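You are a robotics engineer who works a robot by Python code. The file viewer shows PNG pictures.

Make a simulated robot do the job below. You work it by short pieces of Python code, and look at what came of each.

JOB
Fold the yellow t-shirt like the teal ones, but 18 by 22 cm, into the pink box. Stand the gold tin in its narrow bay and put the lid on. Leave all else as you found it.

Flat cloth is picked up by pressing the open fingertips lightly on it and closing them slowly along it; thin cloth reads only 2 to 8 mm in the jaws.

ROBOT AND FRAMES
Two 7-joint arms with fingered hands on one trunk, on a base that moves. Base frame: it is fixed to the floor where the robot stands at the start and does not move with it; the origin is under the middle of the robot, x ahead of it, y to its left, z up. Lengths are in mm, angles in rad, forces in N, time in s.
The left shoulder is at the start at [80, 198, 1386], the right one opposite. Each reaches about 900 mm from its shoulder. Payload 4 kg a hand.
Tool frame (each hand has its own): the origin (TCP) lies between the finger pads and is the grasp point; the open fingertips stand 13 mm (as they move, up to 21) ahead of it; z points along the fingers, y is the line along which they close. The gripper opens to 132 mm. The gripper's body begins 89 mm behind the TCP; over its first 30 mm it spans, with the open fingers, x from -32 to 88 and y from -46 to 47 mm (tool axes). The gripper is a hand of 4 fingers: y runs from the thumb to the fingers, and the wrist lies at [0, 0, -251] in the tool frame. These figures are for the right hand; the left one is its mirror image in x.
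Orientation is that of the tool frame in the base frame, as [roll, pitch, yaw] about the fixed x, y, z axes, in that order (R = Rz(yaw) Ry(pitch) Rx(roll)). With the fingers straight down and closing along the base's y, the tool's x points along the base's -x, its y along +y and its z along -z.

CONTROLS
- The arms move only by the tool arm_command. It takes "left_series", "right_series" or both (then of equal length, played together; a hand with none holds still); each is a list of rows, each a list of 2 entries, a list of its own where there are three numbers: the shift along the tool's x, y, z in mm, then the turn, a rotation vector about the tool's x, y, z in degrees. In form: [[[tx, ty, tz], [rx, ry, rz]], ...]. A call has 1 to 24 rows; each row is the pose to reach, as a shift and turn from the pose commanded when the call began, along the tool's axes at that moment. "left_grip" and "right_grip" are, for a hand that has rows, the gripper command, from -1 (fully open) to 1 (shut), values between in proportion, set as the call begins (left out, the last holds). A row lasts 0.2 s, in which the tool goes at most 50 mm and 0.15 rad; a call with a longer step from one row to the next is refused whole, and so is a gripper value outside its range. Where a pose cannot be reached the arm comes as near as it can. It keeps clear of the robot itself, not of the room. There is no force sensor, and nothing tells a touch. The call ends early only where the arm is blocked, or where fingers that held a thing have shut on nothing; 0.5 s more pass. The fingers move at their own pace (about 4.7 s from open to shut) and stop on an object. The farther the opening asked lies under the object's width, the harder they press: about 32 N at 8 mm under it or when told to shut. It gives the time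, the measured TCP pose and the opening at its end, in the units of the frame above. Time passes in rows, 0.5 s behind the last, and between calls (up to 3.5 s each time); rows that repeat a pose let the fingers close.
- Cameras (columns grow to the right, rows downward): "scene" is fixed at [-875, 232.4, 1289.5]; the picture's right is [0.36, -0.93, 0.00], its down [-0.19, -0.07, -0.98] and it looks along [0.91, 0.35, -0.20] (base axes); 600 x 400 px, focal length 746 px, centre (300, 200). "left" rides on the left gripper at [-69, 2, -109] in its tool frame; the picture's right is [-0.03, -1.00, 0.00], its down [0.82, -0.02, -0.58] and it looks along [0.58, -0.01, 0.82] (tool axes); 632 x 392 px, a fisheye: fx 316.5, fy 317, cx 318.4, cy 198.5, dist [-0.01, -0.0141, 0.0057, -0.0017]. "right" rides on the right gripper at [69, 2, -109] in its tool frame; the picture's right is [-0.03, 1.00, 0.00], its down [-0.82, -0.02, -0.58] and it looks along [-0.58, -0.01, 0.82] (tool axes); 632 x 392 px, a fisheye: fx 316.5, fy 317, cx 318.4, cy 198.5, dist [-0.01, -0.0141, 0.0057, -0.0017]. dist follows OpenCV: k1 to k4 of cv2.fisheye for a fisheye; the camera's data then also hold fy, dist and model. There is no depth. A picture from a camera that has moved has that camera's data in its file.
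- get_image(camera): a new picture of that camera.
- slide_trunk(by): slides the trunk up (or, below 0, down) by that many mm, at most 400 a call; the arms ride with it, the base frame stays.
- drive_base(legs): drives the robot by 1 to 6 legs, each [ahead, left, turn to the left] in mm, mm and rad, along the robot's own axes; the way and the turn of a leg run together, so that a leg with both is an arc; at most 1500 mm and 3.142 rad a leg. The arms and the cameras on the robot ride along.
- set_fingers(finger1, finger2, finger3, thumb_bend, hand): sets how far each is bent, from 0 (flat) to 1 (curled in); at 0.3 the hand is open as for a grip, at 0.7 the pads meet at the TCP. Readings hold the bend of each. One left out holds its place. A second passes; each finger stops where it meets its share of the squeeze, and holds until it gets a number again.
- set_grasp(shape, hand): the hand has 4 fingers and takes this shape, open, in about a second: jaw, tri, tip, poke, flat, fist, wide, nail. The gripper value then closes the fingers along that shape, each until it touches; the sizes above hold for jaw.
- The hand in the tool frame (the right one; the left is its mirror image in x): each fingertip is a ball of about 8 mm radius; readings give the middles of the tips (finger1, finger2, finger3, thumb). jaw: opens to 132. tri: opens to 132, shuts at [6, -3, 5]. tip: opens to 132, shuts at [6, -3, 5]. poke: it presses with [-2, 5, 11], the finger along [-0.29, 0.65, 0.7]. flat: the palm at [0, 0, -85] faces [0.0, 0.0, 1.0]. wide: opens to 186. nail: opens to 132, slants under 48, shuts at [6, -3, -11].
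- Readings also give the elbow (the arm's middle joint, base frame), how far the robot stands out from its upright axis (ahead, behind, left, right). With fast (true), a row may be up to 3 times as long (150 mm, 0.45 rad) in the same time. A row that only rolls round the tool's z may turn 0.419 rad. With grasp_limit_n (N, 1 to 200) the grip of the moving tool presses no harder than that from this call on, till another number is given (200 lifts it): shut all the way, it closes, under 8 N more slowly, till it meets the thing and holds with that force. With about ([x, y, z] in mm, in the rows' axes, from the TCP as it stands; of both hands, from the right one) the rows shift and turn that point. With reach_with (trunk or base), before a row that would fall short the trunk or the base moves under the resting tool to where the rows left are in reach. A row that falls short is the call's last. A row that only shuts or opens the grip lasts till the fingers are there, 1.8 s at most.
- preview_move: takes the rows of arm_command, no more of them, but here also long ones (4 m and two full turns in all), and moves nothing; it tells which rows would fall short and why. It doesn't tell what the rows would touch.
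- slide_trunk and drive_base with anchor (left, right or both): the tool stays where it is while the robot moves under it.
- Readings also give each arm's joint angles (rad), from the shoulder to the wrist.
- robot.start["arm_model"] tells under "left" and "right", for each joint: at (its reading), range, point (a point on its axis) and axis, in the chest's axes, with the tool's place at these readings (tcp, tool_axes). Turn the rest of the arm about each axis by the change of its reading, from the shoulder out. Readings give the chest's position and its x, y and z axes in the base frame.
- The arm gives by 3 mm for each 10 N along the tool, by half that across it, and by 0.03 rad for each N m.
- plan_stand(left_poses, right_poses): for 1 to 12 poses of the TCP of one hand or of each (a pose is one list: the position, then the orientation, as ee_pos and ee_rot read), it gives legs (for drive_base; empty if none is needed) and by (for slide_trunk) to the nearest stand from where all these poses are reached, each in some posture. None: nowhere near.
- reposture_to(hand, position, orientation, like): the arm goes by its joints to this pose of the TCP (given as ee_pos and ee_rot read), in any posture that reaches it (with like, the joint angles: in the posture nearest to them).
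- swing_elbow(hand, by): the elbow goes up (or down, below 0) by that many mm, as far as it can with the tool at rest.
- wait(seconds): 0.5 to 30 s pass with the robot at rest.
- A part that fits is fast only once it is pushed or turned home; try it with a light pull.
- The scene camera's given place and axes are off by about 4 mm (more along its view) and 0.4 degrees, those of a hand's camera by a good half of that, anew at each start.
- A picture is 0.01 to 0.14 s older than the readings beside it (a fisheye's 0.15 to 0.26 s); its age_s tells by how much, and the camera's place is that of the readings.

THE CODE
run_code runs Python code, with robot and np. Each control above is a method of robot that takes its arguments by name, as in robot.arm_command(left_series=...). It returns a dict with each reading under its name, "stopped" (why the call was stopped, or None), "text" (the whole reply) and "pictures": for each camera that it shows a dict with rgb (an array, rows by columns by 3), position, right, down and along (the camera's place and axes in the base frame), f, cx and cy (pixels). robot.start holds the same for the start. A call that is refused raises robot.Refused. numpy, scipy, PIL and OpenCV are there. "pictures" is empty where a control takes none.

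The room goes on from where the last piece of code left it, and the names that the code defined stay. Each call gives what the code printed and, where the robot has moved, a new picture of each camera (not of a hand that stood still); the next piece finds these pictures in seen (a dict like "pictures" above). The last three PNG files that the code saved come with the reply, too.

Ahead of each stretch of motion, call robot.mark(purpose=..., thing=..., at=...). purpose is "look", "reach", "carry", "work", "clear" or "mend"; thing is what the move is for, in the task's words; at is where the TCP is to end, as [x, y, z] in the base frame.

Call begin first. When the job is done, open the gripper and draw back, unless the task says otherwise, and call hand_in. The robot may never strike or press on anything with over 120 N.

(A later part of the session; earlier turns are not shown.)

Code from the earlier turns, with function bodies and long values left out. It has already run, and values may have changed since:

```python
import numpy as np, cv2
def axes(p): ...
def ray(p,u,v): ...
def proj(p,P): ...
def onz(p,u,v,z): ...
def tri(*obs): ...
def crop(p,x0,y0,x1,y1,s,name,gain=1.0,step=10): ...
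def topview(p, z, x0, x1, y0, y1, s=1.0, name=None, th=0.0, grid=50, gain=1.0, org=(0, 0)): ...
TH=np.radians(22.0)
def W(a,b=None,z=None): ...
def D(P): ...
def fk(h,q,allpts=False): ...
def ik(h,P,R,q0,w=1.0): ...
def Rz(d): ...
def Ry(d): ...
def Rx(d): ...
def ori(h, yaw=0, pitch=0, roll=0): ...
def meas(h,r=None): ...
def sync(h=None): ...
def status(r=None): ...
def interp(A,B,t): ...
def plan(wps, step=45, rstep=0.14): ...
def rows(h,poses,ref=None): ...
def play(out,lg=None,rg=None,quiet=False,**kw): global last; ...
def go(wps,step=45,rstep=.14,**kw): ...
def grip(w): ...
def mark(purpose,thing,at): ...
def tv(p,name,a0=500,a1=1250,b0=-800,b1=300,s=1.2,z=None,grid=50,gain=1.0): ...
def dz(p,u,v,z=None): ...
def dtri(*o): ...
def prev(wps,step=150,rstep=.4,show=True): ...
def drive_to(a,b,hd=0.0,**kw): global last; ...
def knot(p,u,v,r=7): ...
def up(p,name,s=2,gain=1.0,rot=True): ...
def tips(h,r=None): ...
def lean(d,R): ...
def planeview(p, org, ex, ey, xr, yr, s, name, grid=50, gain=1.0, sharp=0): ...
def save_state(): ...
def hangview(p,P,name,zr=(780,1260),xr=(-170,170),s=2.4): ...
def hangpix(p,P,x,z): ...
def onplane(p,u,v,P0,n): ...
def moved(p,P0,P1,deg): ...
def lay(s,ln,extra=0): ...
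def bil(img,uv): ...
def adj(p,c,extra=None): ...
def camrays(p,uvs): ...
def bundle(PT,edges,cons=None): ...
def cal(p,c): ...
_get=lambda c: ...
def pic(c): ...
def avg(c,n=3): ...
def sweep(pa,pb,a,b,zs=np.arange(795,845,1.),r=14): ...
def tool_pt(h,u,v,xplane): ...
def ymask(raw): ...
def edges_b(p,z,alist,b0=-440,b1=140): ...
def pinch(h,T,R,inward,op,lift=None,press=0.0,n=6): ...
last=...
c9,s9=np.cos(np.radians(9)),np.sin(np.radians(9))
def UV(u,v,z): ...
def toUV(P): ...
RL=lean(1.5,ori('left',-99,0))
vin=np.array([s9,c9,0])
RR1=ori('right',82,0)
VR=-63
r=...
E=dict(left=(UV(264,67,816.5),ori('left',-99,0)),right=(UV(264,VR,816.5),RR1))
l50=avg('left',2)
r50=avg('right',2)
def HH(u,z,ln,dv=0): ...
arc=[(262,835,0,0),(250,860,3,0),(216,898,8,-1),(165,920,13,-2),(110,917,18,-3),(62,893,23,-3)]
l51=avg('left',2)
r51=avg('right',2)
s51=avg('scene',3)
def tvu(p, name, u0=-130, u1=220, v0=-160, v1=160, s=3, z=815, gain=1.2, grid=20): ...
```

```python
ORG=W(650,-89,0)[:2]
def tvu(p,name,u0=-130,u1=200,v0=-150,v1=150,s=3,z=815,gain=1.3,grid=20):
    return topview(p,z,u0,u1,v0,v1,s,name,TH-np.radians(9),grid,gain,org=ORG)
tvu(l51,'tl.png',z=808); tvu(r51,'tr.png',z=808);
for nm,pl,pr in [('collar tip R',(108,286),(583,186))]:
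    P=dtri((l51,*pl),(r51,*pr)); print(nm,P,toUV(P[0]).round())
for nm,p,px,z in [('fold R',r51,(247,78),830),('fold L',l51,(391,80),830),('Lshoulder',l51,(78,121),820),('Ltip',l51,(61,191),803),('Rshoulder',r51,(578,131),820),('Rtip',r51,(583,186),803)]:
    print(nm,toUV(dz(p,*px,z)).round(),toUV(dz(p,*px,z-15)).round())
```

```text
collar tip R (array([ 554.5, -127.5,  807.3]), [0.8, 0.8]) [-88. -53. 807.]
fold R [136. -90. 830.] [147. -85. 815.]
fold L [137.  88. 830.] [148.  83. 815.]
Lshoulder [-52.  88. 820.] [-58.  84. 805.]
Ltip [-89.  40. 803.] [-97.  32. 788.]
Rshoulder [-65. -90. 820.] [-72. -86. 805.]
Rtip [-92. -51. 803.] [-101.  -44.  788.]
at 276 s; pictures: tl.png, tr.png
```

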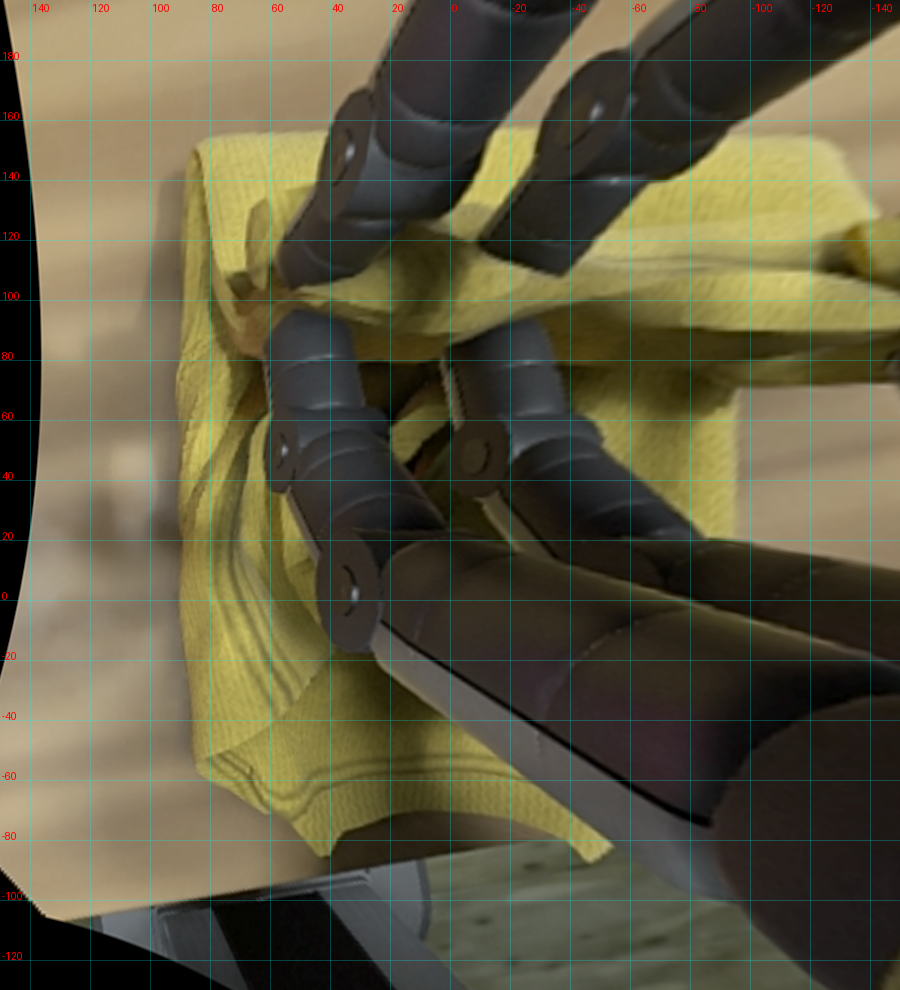

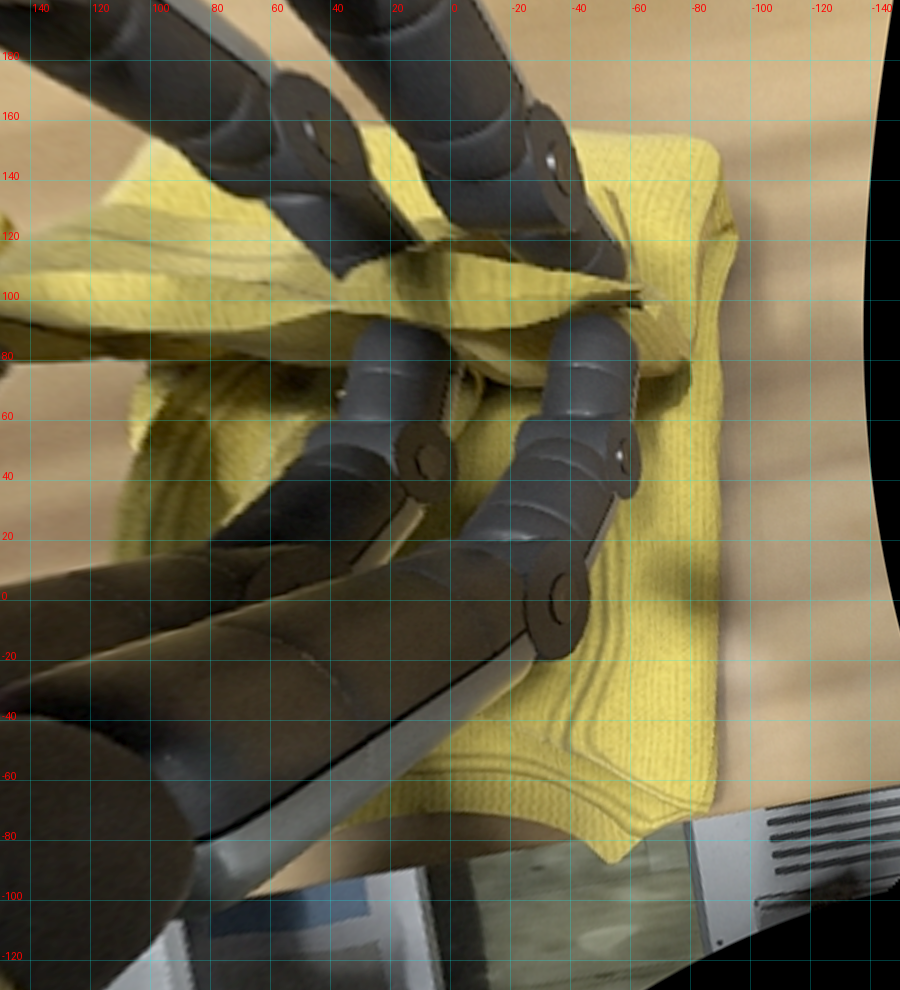

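```python
go([HH(44,873,26,-3),HH(32,856,28,-3)],step=16)
l52=avg('left',2); r52=avg('right',2); tvu(l52,'tl.png',z=822); tvu(r52,'tr.png',z=822)
s52=avg('scene',3); crop(s52,510,180,600,320,7,'c3.png',1.5)
```

```text
left [691.4 -30.4 854.9] ypr [-99.    0.1  28.2] w 0.0 jaw q [-0.18, -0.59, 0.69, 1.99, 0.62, -1.94, -2.5] elb [293.5  37.8 959. ] cmd err [-0.3  0.4 -1.1]
right [ 670.7 -159.5  854.8] ypr [ 82.1  -0.2 -28. ] w 0.0 jaw q [-0.8, -0.58, 1.04, 1.52, 2.05, 2.06, 0.14] elb [ 349.  -353.5  987. ] cmd err [-0.6 -0.3 -1.2]
base [ 257.5 -166.8] 0.6 chest z 1262.0 t 278.1 stopped None
at 279 s; pictures: scene, right, left, tl.png, tr.png, c3.png
```

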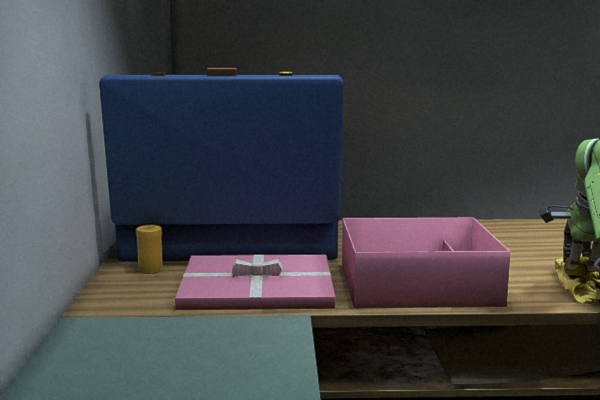

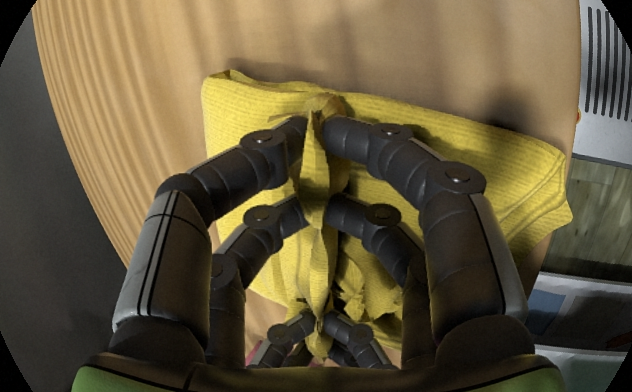

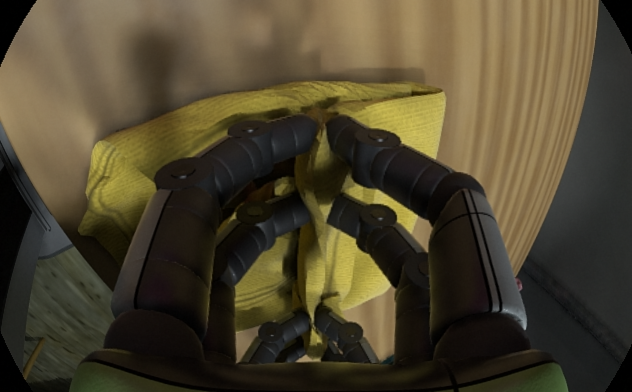

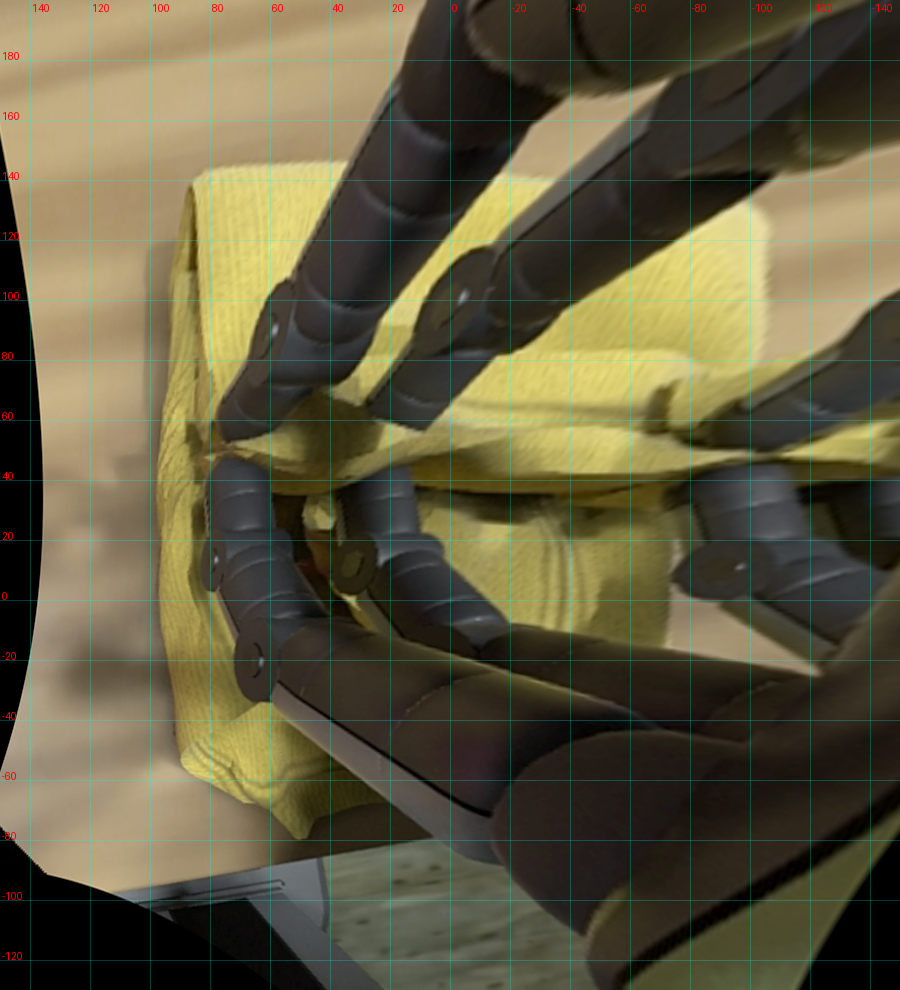

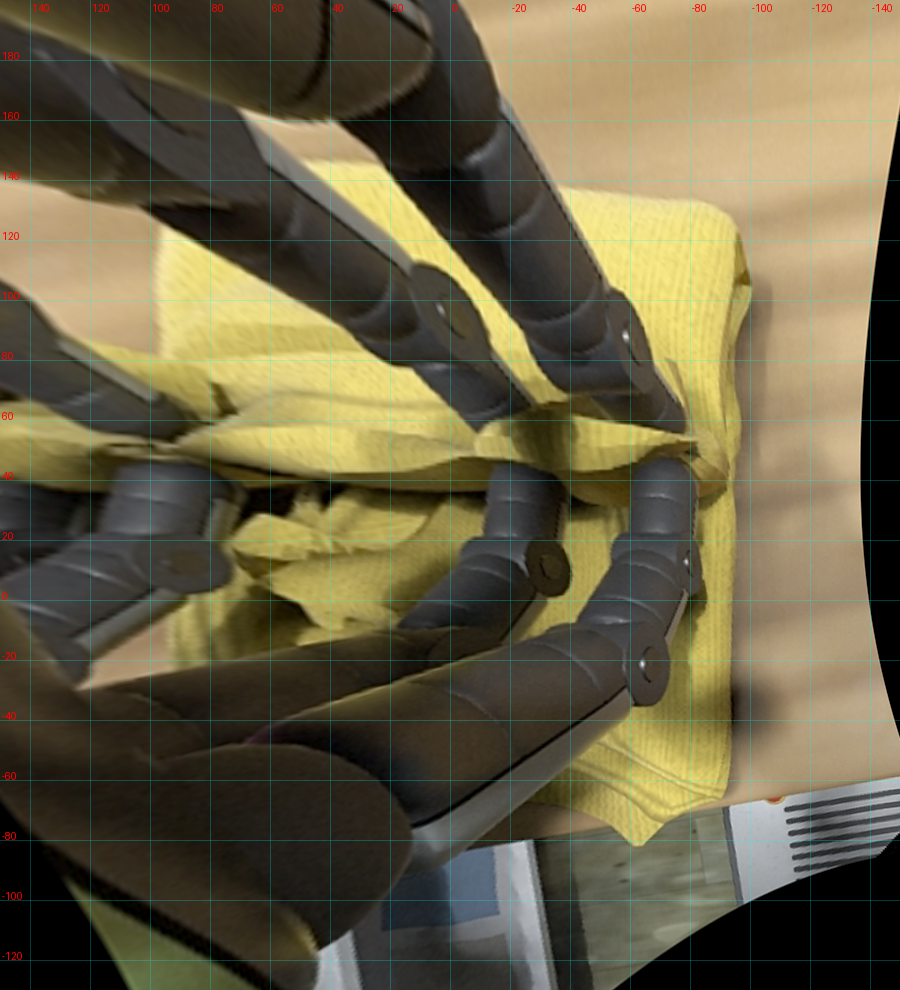

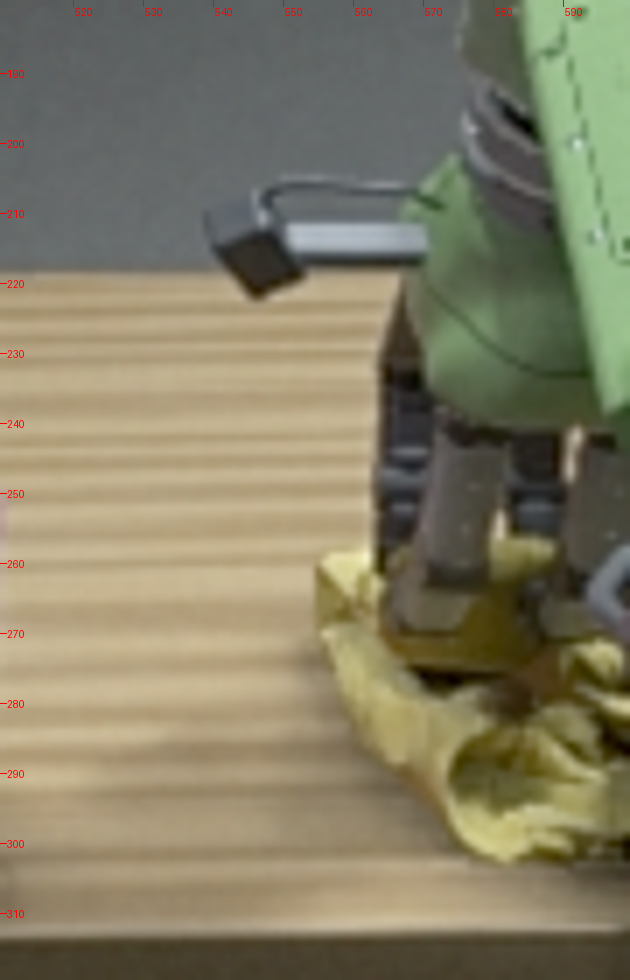

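```python
crop(l52,380,60,470,150,8,'c1.png',1.3); crop(r52,180,50,270,140,8,'c2.png',1.3); crop(s52,540,245,600,310,12,'c3.png',1.5)
for px in [(555,259),(555,262),(555,270)]:
    print(px,toUV(onplane(s52,*px,UV(0,88,0),vin)).round())
P=dtri((l52,444,94),(s52,555,259.5)); print(P,toUV(P[0]).round())
P=dtri((l52,444,94),(r52,244,293)); print(P,toUV(P[0]).round())
P=dtri((r52,203,82),(l52,390,288)); print(P,toUV(P[0]).round())
```

```text
(555, 259) [128.  88. 828.]
(555, 262) [126.  88. 823.]
(555, 270) [120.  88. 807.]
(array([798.6, -25.9, 825. ]), [0.6, 0.6]) [137.  86. 825.]
(array([783.5, -19.7, 834.8]), [2.2, 2.2]) [121.  89. 835.]
(array([ 759.5, -200.4,  826.5]), [1.4, 1.4]) [126. -93. 826.]
at 279 s; pictures: c1.png, c2.png, c3.png
```

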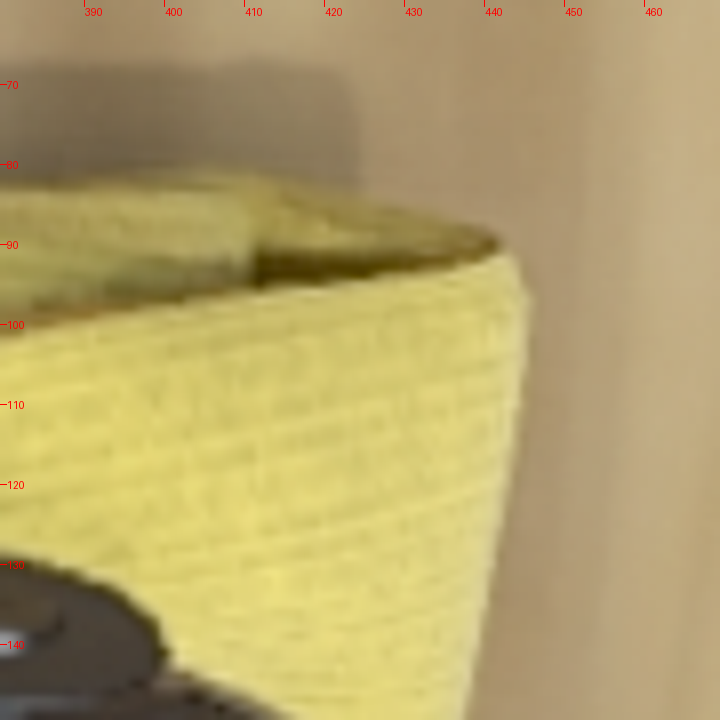

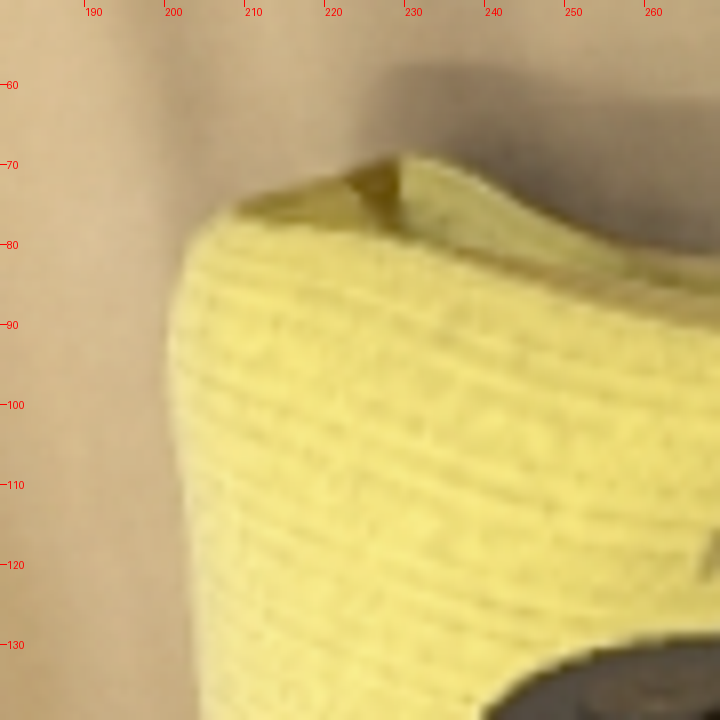

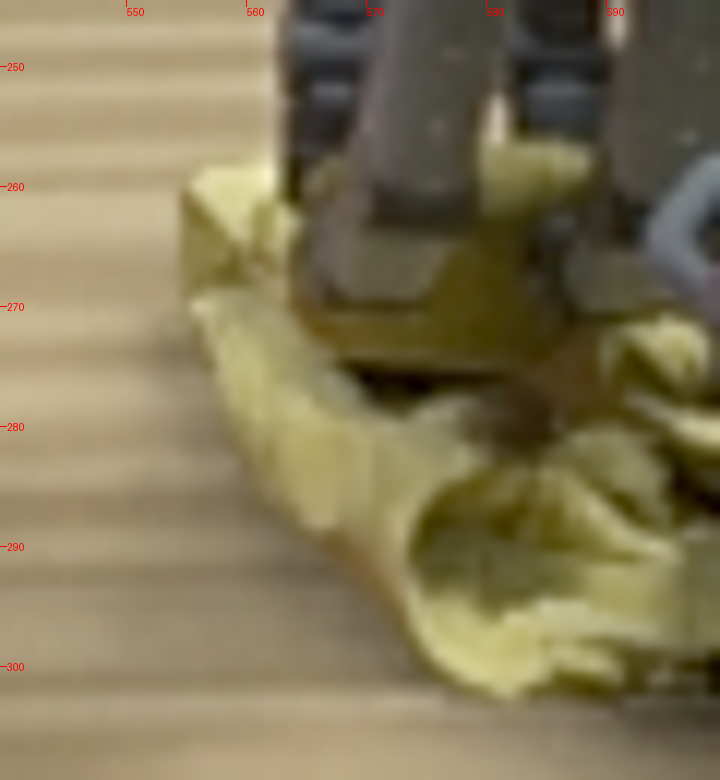

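```python
mark('clear','yellow t-shirt hem',UV(0,0,910))
w=[dict(HH(30,860,26,-3),n=3),dict(HH(24,872,22,-3),n=3),dict(HH(8,895,16,-3),n=2),dict(HH(0,912,14,-3),n=2)]
r=prev(w); assert 'every row' in r['text']
go(w,lg=grip(50),rg=grip(50))
l53=avg('left',2); r53=avg('right',2); up(l53,'l.png',gain=1.3); up(r53,'r.png',gain=1.3)
s53=avg('scene',3); crop(s53,510,180,600,320,7,'c3.png',1.5)
```

```text
10 rows: every row is in reach
left [659.7 -25.4 911.3] ypr [-98.8   0.1  14.1] w 50.6 jaw q [-0.18, -0.7, 1.18, 1.74, 1.05, -2.59, -2.07] elb [ 336.8   30.  1001. ] cmd err [-0.3  0.4 -0.7]
right [ 639.2 -154.8  910.9] ypr [ 82.3  -0.2 -14.4] w 51.0 jaw q [-0.74, -0.63, 1.39, 1.35, 1.93, 2.52, -0.22] elb [ 370.4 -335.2 1029. ] cmd err [-0.4 -0.7 -1.1]
base [ 257.5 -166.8] 0.6 chest z 1262.0 t 282.0 stopped None
at 282 s; pictures: scene, right, left, l.png, r.png, c3.png
```

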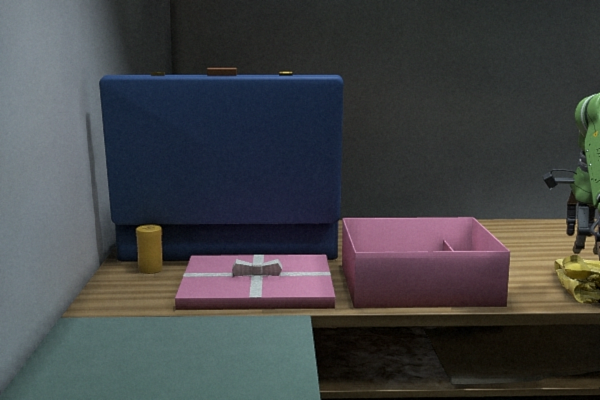

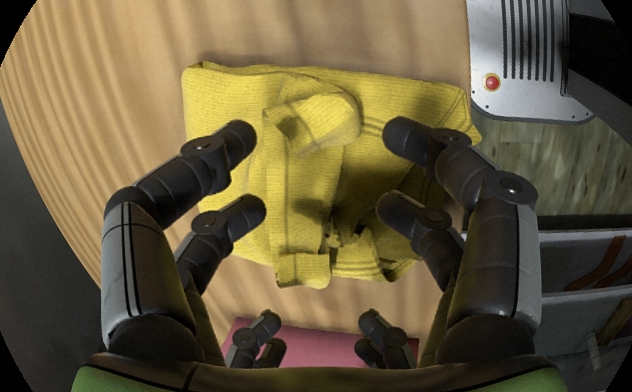

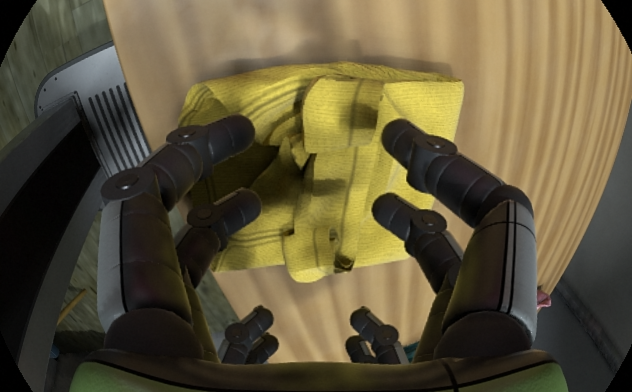

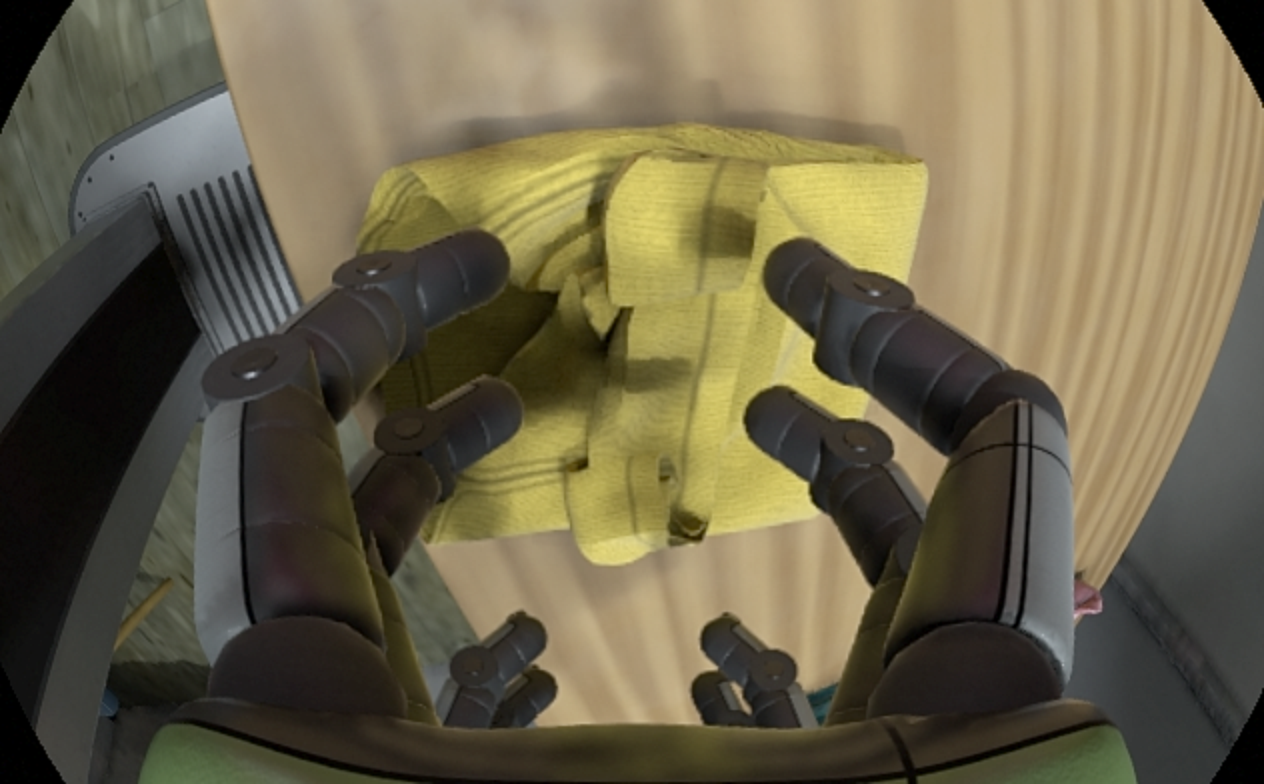

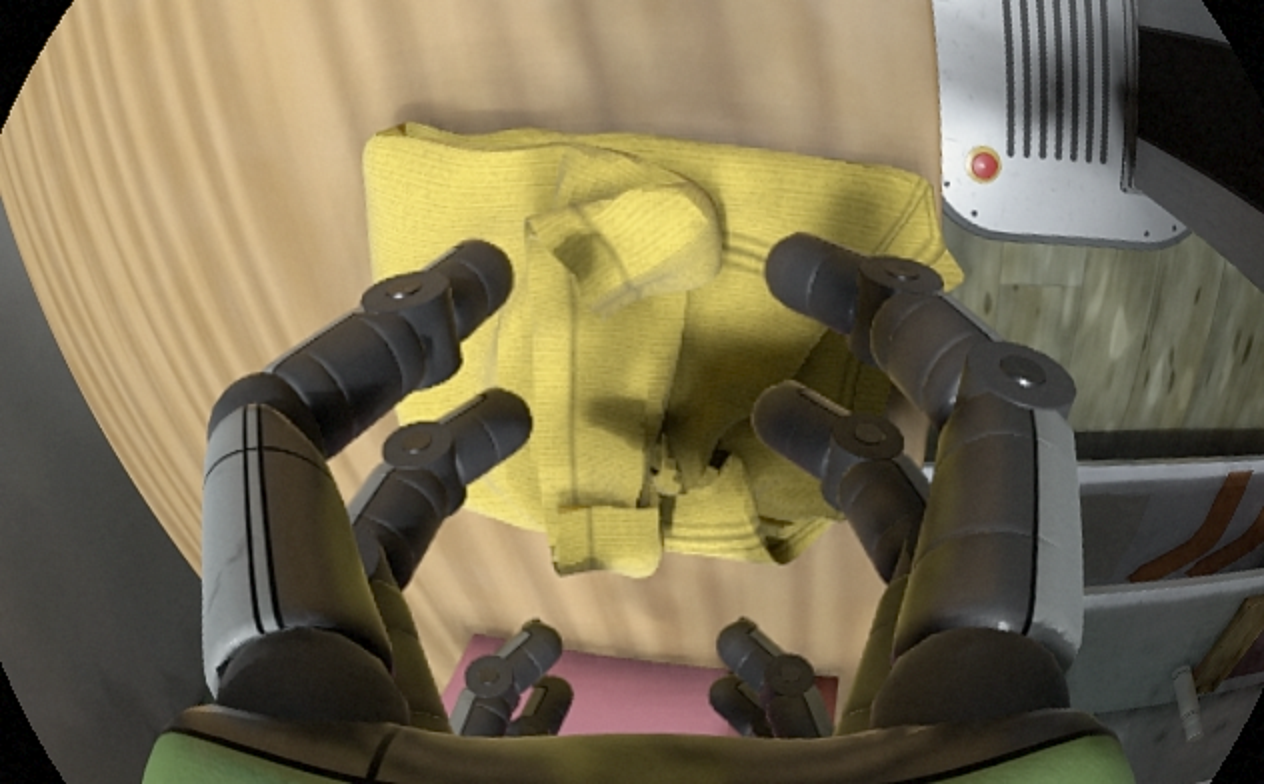

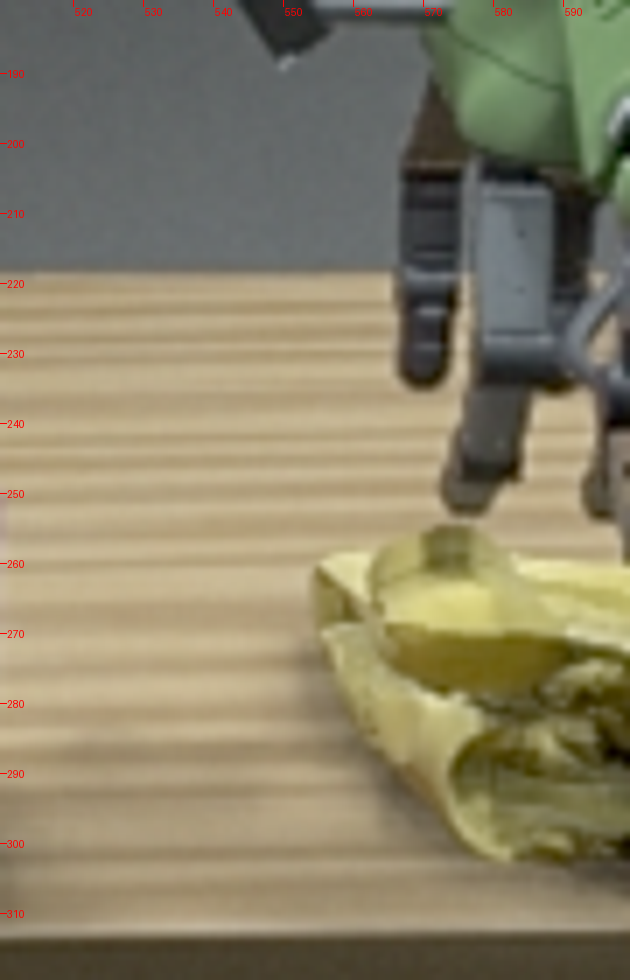

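```python
l53=avg('left',4); r53=avg('right',4)
crop(l53,270,50,430,300,4,'c1.png',1.2); crop(r53,220,50,400,300,4,'c2.png',1.2)
for u in (110,90,70,50,35,20,-10,-40):
    print(u,[ (v,)+tuple(map(float,sweep(l53,r53,*UV(u,v,0)[:2],zs=np.arange(800,880,1.),r=12))) for v in (70,35,0,-35,-70)])
tvu(l53,'tl.png',z=845)
```

```text
110 [(70, 855.0, 0.25), (35, 827.0, 0.19), (0, 820.0, 0.43), (-35, 853.0, 0.19), (-70, 873.0, 0.41)]
90 [(70, 804.0, 0.14), (35, 811.0, 0.34), (0, 823.0, 0.46), (-35, 812.0, 0.61), (-70, 837.0, 0.33)]
70 [(70, 855.0, 0.18), (35, 811.0, 0.66), (0, 819.0, 0.48), (-35, 812.0, 0.75), (-70, 848.0, 0.23)]
50 [(70, 879.0, 0.37), (35, 842.0, 0.45), (0, 832.0, 0.64), (-35, 834.0, 0.68), (-70, 879.0, 0.41)]
35 [(70, 839.0, 0.6), (35, 834.0, 0.49), (0, 833.0, 0.68), (-35, 853.0, 0.31), (-70, 879.0, 0.44)]
20 [(70, 841.0, 0.61), (35, 835.0, 0.51), (0, 833.0, 0.59), (-35, 827.0, 0.31), (-70, 844.0, 0.6)]
-10 [(70, 863.0, 0.32), (35, 821.0, 0.54), (0, 816.0, 0.48), (-35, 811.0, 0.68), (-70, 841.0, 0.61)]
-40 [(70, 800.0, 0.33), (35, 836.0, 0.54), (0, 837.0, 0.45), (-35, 824.0, 0.43), (-70, 806.0, 0.52)]
at 282 s; pictures: c1.png, c2.png, tl.png
```

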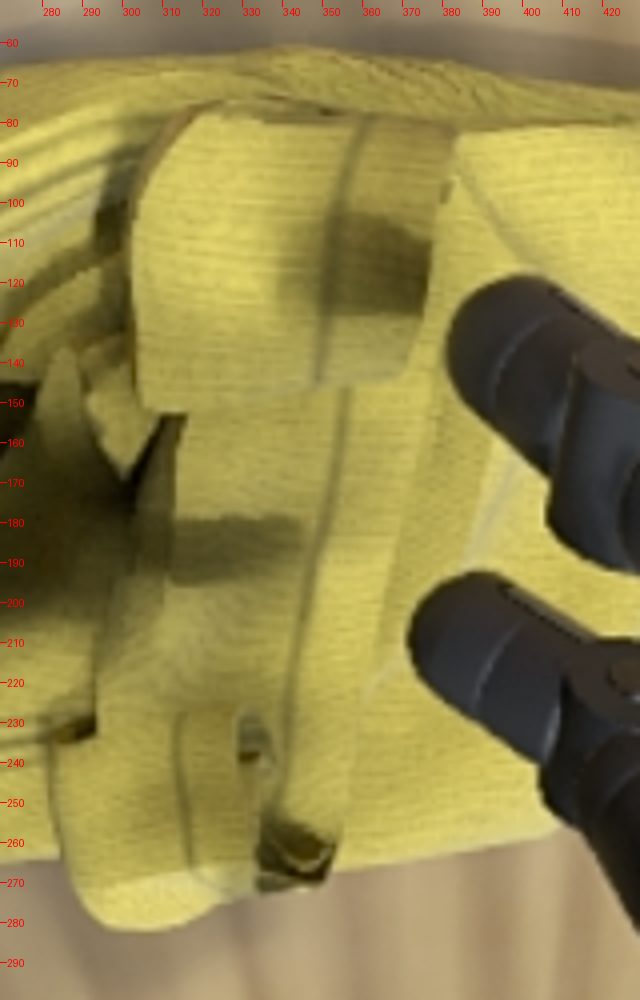

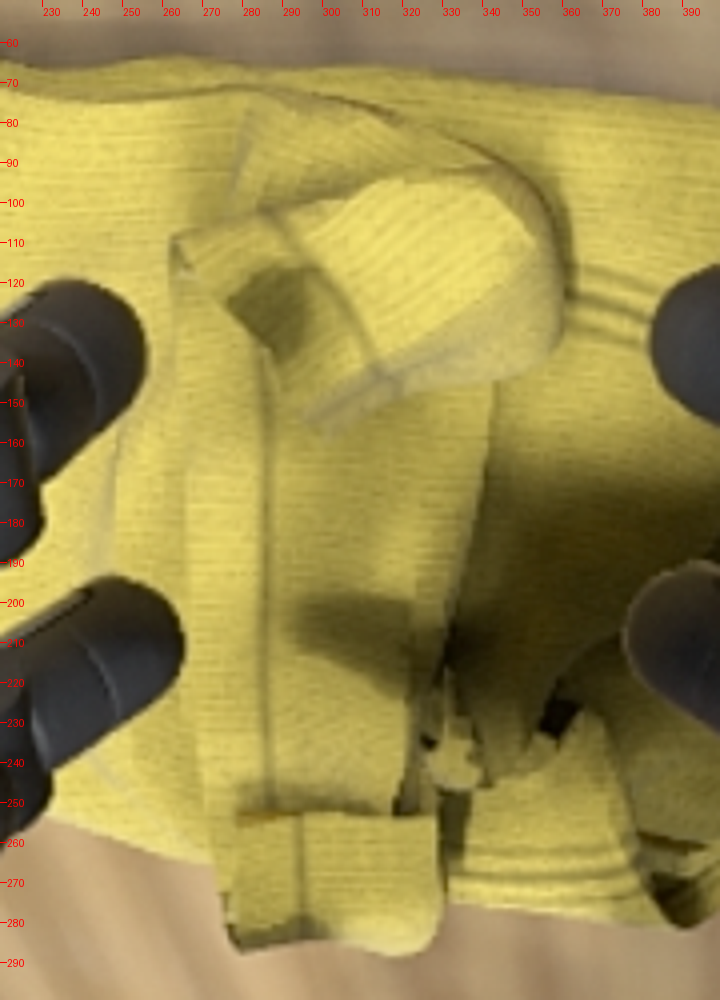

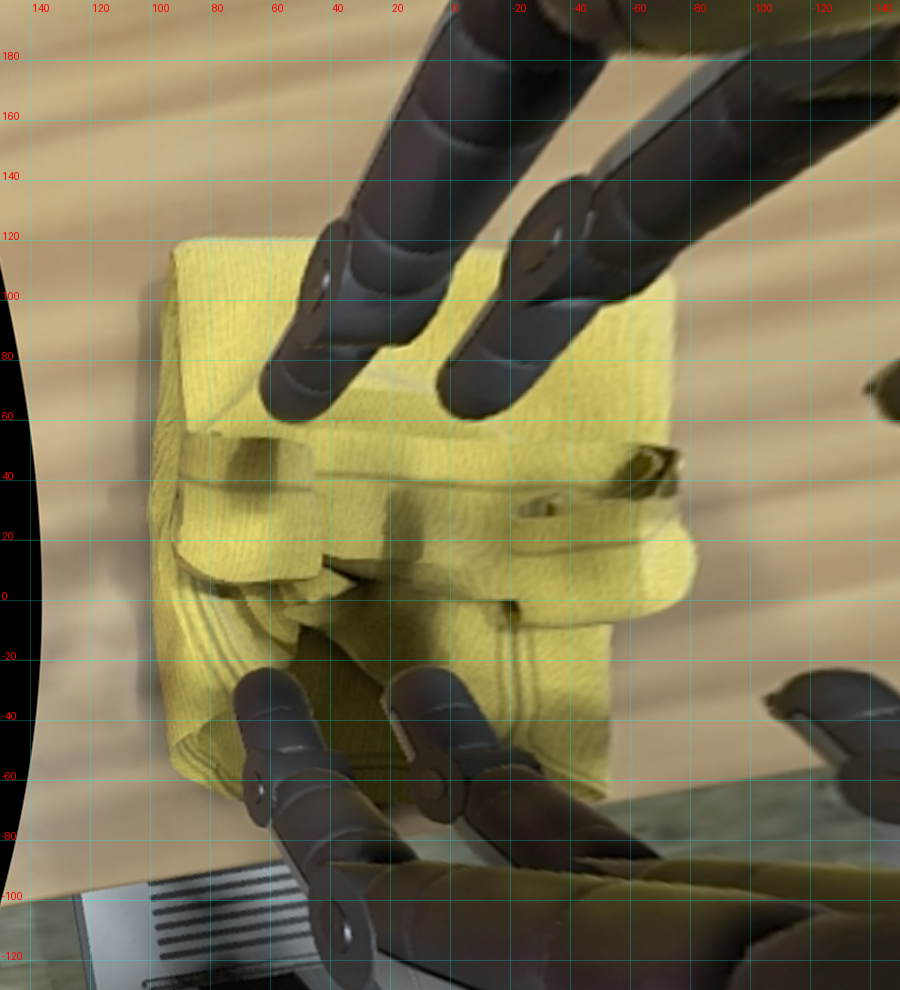

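```python
for nm,pl,pr in [('Lflap hem inner',(370,143),(279,254)),('Lflap seamline inner',(349,146),(293,253)),('Lflap hem outer',(383,83),(279,286)),('Lflap crease inner',(305,151),(328,254)),('Rflap seam corner',(330,227),(296,155)),('Rflap seamline',(314,227),(316,145)),('R hem corner',(352,268),(263,109)),('R crease',(282,240),(360,135)),('foldL',(462,81),(238,259)),('foldR',(410,257),(184,70))]:
    P=dtri((l53,*pl),(r53,*pr)); print(nm,toUV(P[0]).round(),P[1])
# body hem edge, as lines
def curve(pa,la,pb,lb):
    out=[]
    lb=np.array(lb,float); t=np.linspace(0,1,200); 
    L=np.concatenate([lb[i]+np.outer(np.linspace(0,1,30),lb[i+1]-lb[i]) for i in range(len(lb)-1)])
    for q in la:
        best=min((dtri((pa,*q),(pb,*x)) for x in L),key=lambda r:r[1][0]); out.append((toUV(best[0]).round(),best[1]))
    return out
print(curve(l53,[(374,160),(367,190),(360,225),(356,250)],r53,[(262,115),(264,160),(267,200),(270,235),(273,265)]))
print([toUV(t).round() for t in tips('left')],[toUV(t).round() for t in tips('right')])
```

```text
Lflap hem inner [ 49.  49. 849.] [0.1, 0.1]
Lflap seamline inner [ 37.  46. 847.] [0.8, 0.8]
Lflap hem outer [ 52.  89. 851.] [0.1, 0.1]
Lflap crease inner [  9.  44. 844.] [0.6, 0.6]
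Rflap seam corner [ 34. -34. 831.] [1.9, 1.9]
Rflap seamline [ 23. -39. 823.] [1.4, 1.4]
R hem corner [ 51. -72. 846.] [0.4, 0.4]
R crease [ -6. -49. 822.] [0.0, 0.0]
foldL [111.  91. 837.] [9.9, 9.9]
foldR [123. -94. 828.] [0.4, 0.4]
[(array([ 65.,  22., 826.]), [0.0, 0.0]), (array([ 75., -22., 802.]), [0.0, 0.0]), (array([ 68., -54., 812.]), [0.3, 0.3]), (array([ 58., -63., 834.]), [0.4, 0.4])]
[array([-32.,  82., 899.]), array([-31.,  45., 899.]), array([ 34.,  47., 915.]), array([ 33.,  83., 914.])] [array([-31., -86., 898.]), array([-31., -50., 898.]), array([ 33., -48., 914.]), array([ 33., -84., 915.])]
at 282 s; pictures: none, as the robot has not moved
```

```python
def FT(u,z,ln,op,vl=62,vr=-59):
    # pose from the far fingertips' centre
    Ra=Rz(-9)@Ry(-ln)@Rz(9); l=np.radians(ln); h=op/2+8
    du=-h*np.cos(l)-5*np.sin(l); dzz=-h*np.sin(l)+5*np.cos(l)
    return dict(left=(UV(u+du,vl,z+dzz),Ra@ori('left',-99,0)),right=(UV(u+du,vr,z+dzz),Ra@ori('right',81,0)))
for ln in (-15,-10,-5):
    w=[FT(76,872,ln*.6,80),FT(72,828,ln,80),FT(56,829,ln,80),FT(35,846,ln,80),FT(8,857,ln,80),FT(-22,848,ln,80),FT(-30,870,ln*.3,80)]
    prev(w)
print([ (j['range']) for j in robot.start['arm_model']['left']['joints']] if 'joints' in robot.start['arm_model']['left'] else robot.start['arm_model']['left'])
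```

```text
8 rows: left hand would fall short: row 6, 7 (row 6: joint 3, 6 at its end (1 is at the shoulder); short by 21.0 mm and 0.0 rad; another posture of the arm reaches the last pose; with reach_with the robot looks for a place from which the rows are in reach)
7 rows: every row is in reach
7 rows: every row is in reach
{'at': [0.73164, -0.67684, 1.19031, 1.40586, 0.96691, -2.47819, 1.80554], 'range': [[-1.8675, 1.8675], [-1.15192, 2.16421], [-0.45379, 1.65806], [0.03491, 2.56563], [-2.86234, 2.86234], [-2.86234, 2.86234], [-3.00197, 3.00197]], 'point': [[78.7, 196.4, 100.4], [78.8, 196.5, 0.4], [0.6, 126.3, -130.7], [85.5, 202.5, -259.1], [162.9, 272.0, -259.5], [308.0, 402.2, -188.4], [308.0, 402.3, -258.4]], 'axis': [[-0.0009, -0.0008, 1.0], [0.6681, -0.7441, 0.0], [0.6681, -0.7441, 0.0], [0.6681, -0.7441, 0.0], [-0.6991, -0.6276, -0.3427], [-0.2029, -0.8429, 0.4983], [-0.0011, -0.002, 1.0]], 'slides': [False, False, False, False, False, False, False], 'tcp': [308.2, 402.7, -439.8], 'tool_axes': [[-1.0, 0.0012, -0.0011], [0.0012, 1.0, 0.002], [0.0011, 0.002, -1.0]]}
at 282 s; pictures: scene
```

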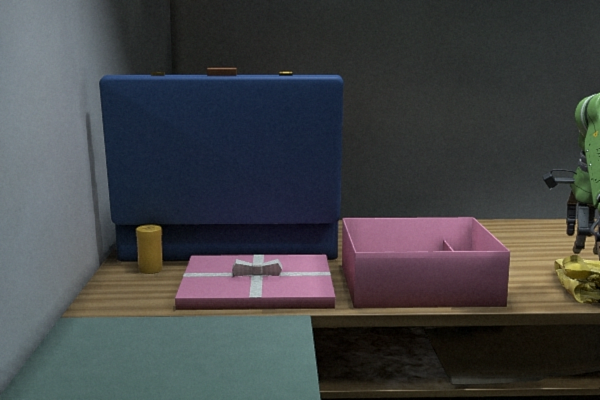

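```python
w1=[FT(80,880,-4,80),FT(76,850,-14,80),dict(FT(73,828,-14,80),step=12),dict(FT(54,829,-14,80),step=10)]
w2=[FT(34,846,-13,80),FT(8,857,-9,80),FT(-22,848,-5,80)]
r=prev(w1+w2); assert 'every row' in r['text']
mark('mend','yellow t-shirt hem',FT(54,829,-14,80)['left'][0])
go(w1,lg=grip(80),rg=grip(80))
l54=avg('left',2); r54=avg('right',2); up(l54,'l.png',gain=1.4); up(r54,'r.png',gain=1.4)
```

```text
9 rows: every row is in reach
left [667.6 -29.2 844.6] ypr [-98.9   0.1 -13.9] w 79.1 jaw q [-0.18, -0.46, 1.52, 0.72, 1.2, -2.74, -1.93] elb [ 424.6   15.1 1059. ] cmd err [-0.7 -0.1 -0.9]
right [ 648.6 -149.3  844.6] ypr [81.2  0.1 13.8] w 78.8 jaw q [-0.5, -0.27, 1.3, 0.81, 2.12, 2.74, -0.46] elb [ 441.3 -306.6 1042. ] cmd err [-0.7 -0.7 -0.9]
base [ 257.5 -166.8] 0.6 chest z 1259.3 t 284.2 stopped None
at 284 s; pictures: scene, right, left, l.png, r.png
```

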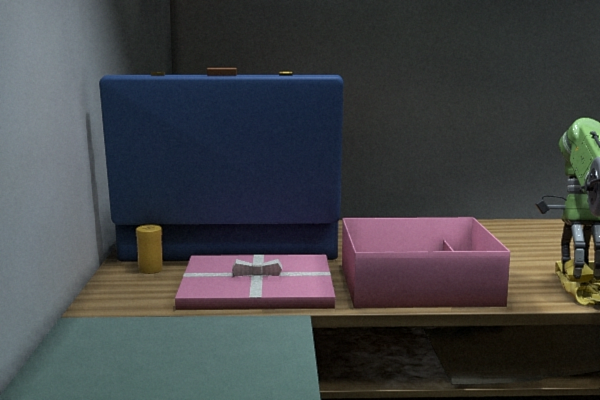

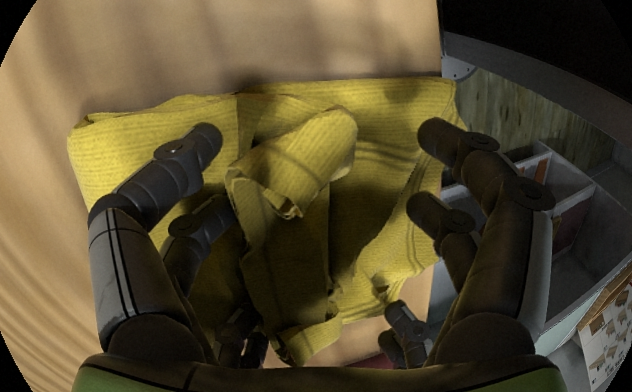

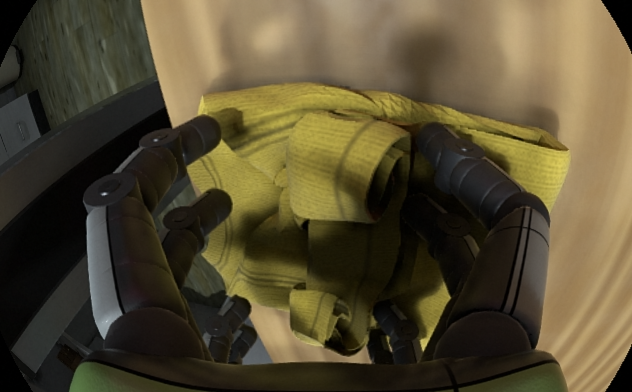

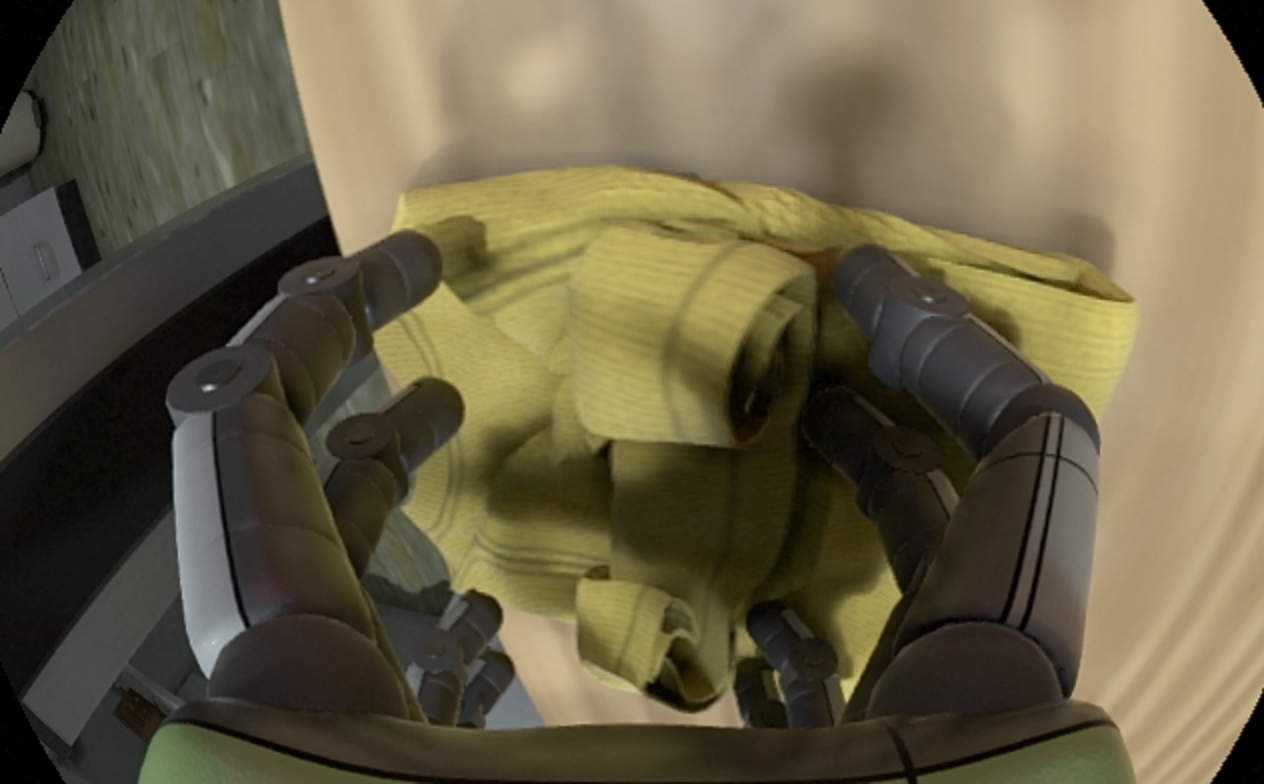

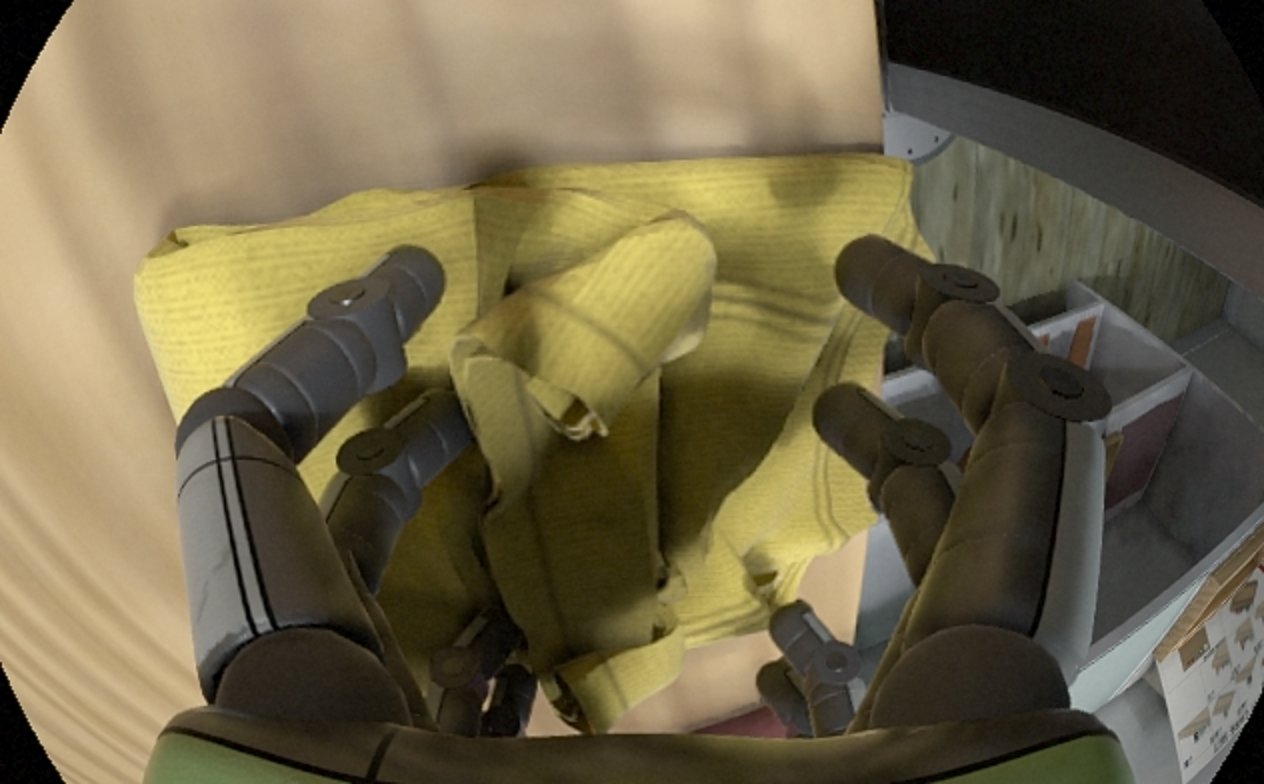

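```python
w2=[FT(42,843,-13,80),FT(18,858,-10,80),FT(-10,858,-6,80),FT(-32,848,-3,80)]
r=prev(w2); assert 'every row' in r['text']
go(w2,step=13)
l55=avg('left',2); r55=avg('right',2); up(l55,'l.png',gain=1.4); up(r55,'r.png',gain=1.4)
s55=avg('scene',3); crop(s55,510,200,600,320,7,'c3.png',1.5)
```

```text
4 rows: every row is in reach
left [580.7 -15.  854.8] ypr [-98.8   0.3  -2.9] w 79.1 jaw q [-0.18, -0.99, 1.42, 1.51, 1.12, -2.66, -2.0] elb [ 300.8   37.  1028. ] cmd err [-0.3  0.3 -0.7]
right [ 561.9 -135.8  854.4] ypr [81.1  0.1  2.9] w 78.8 jaw q [-0.76, -0.72, 1.46, 1.2, 2.14, 2.58, -0.11] elb [ 359.1 -344.6 1031. ] cmd err [-0.1 -1.  -1.1]
base [ 257.5 -166.8] 0.6 chest z 1257.1 t 286.9 stopped None
at 287 s; pictures: scene, right, left, l.png, r.png, c3.png
```

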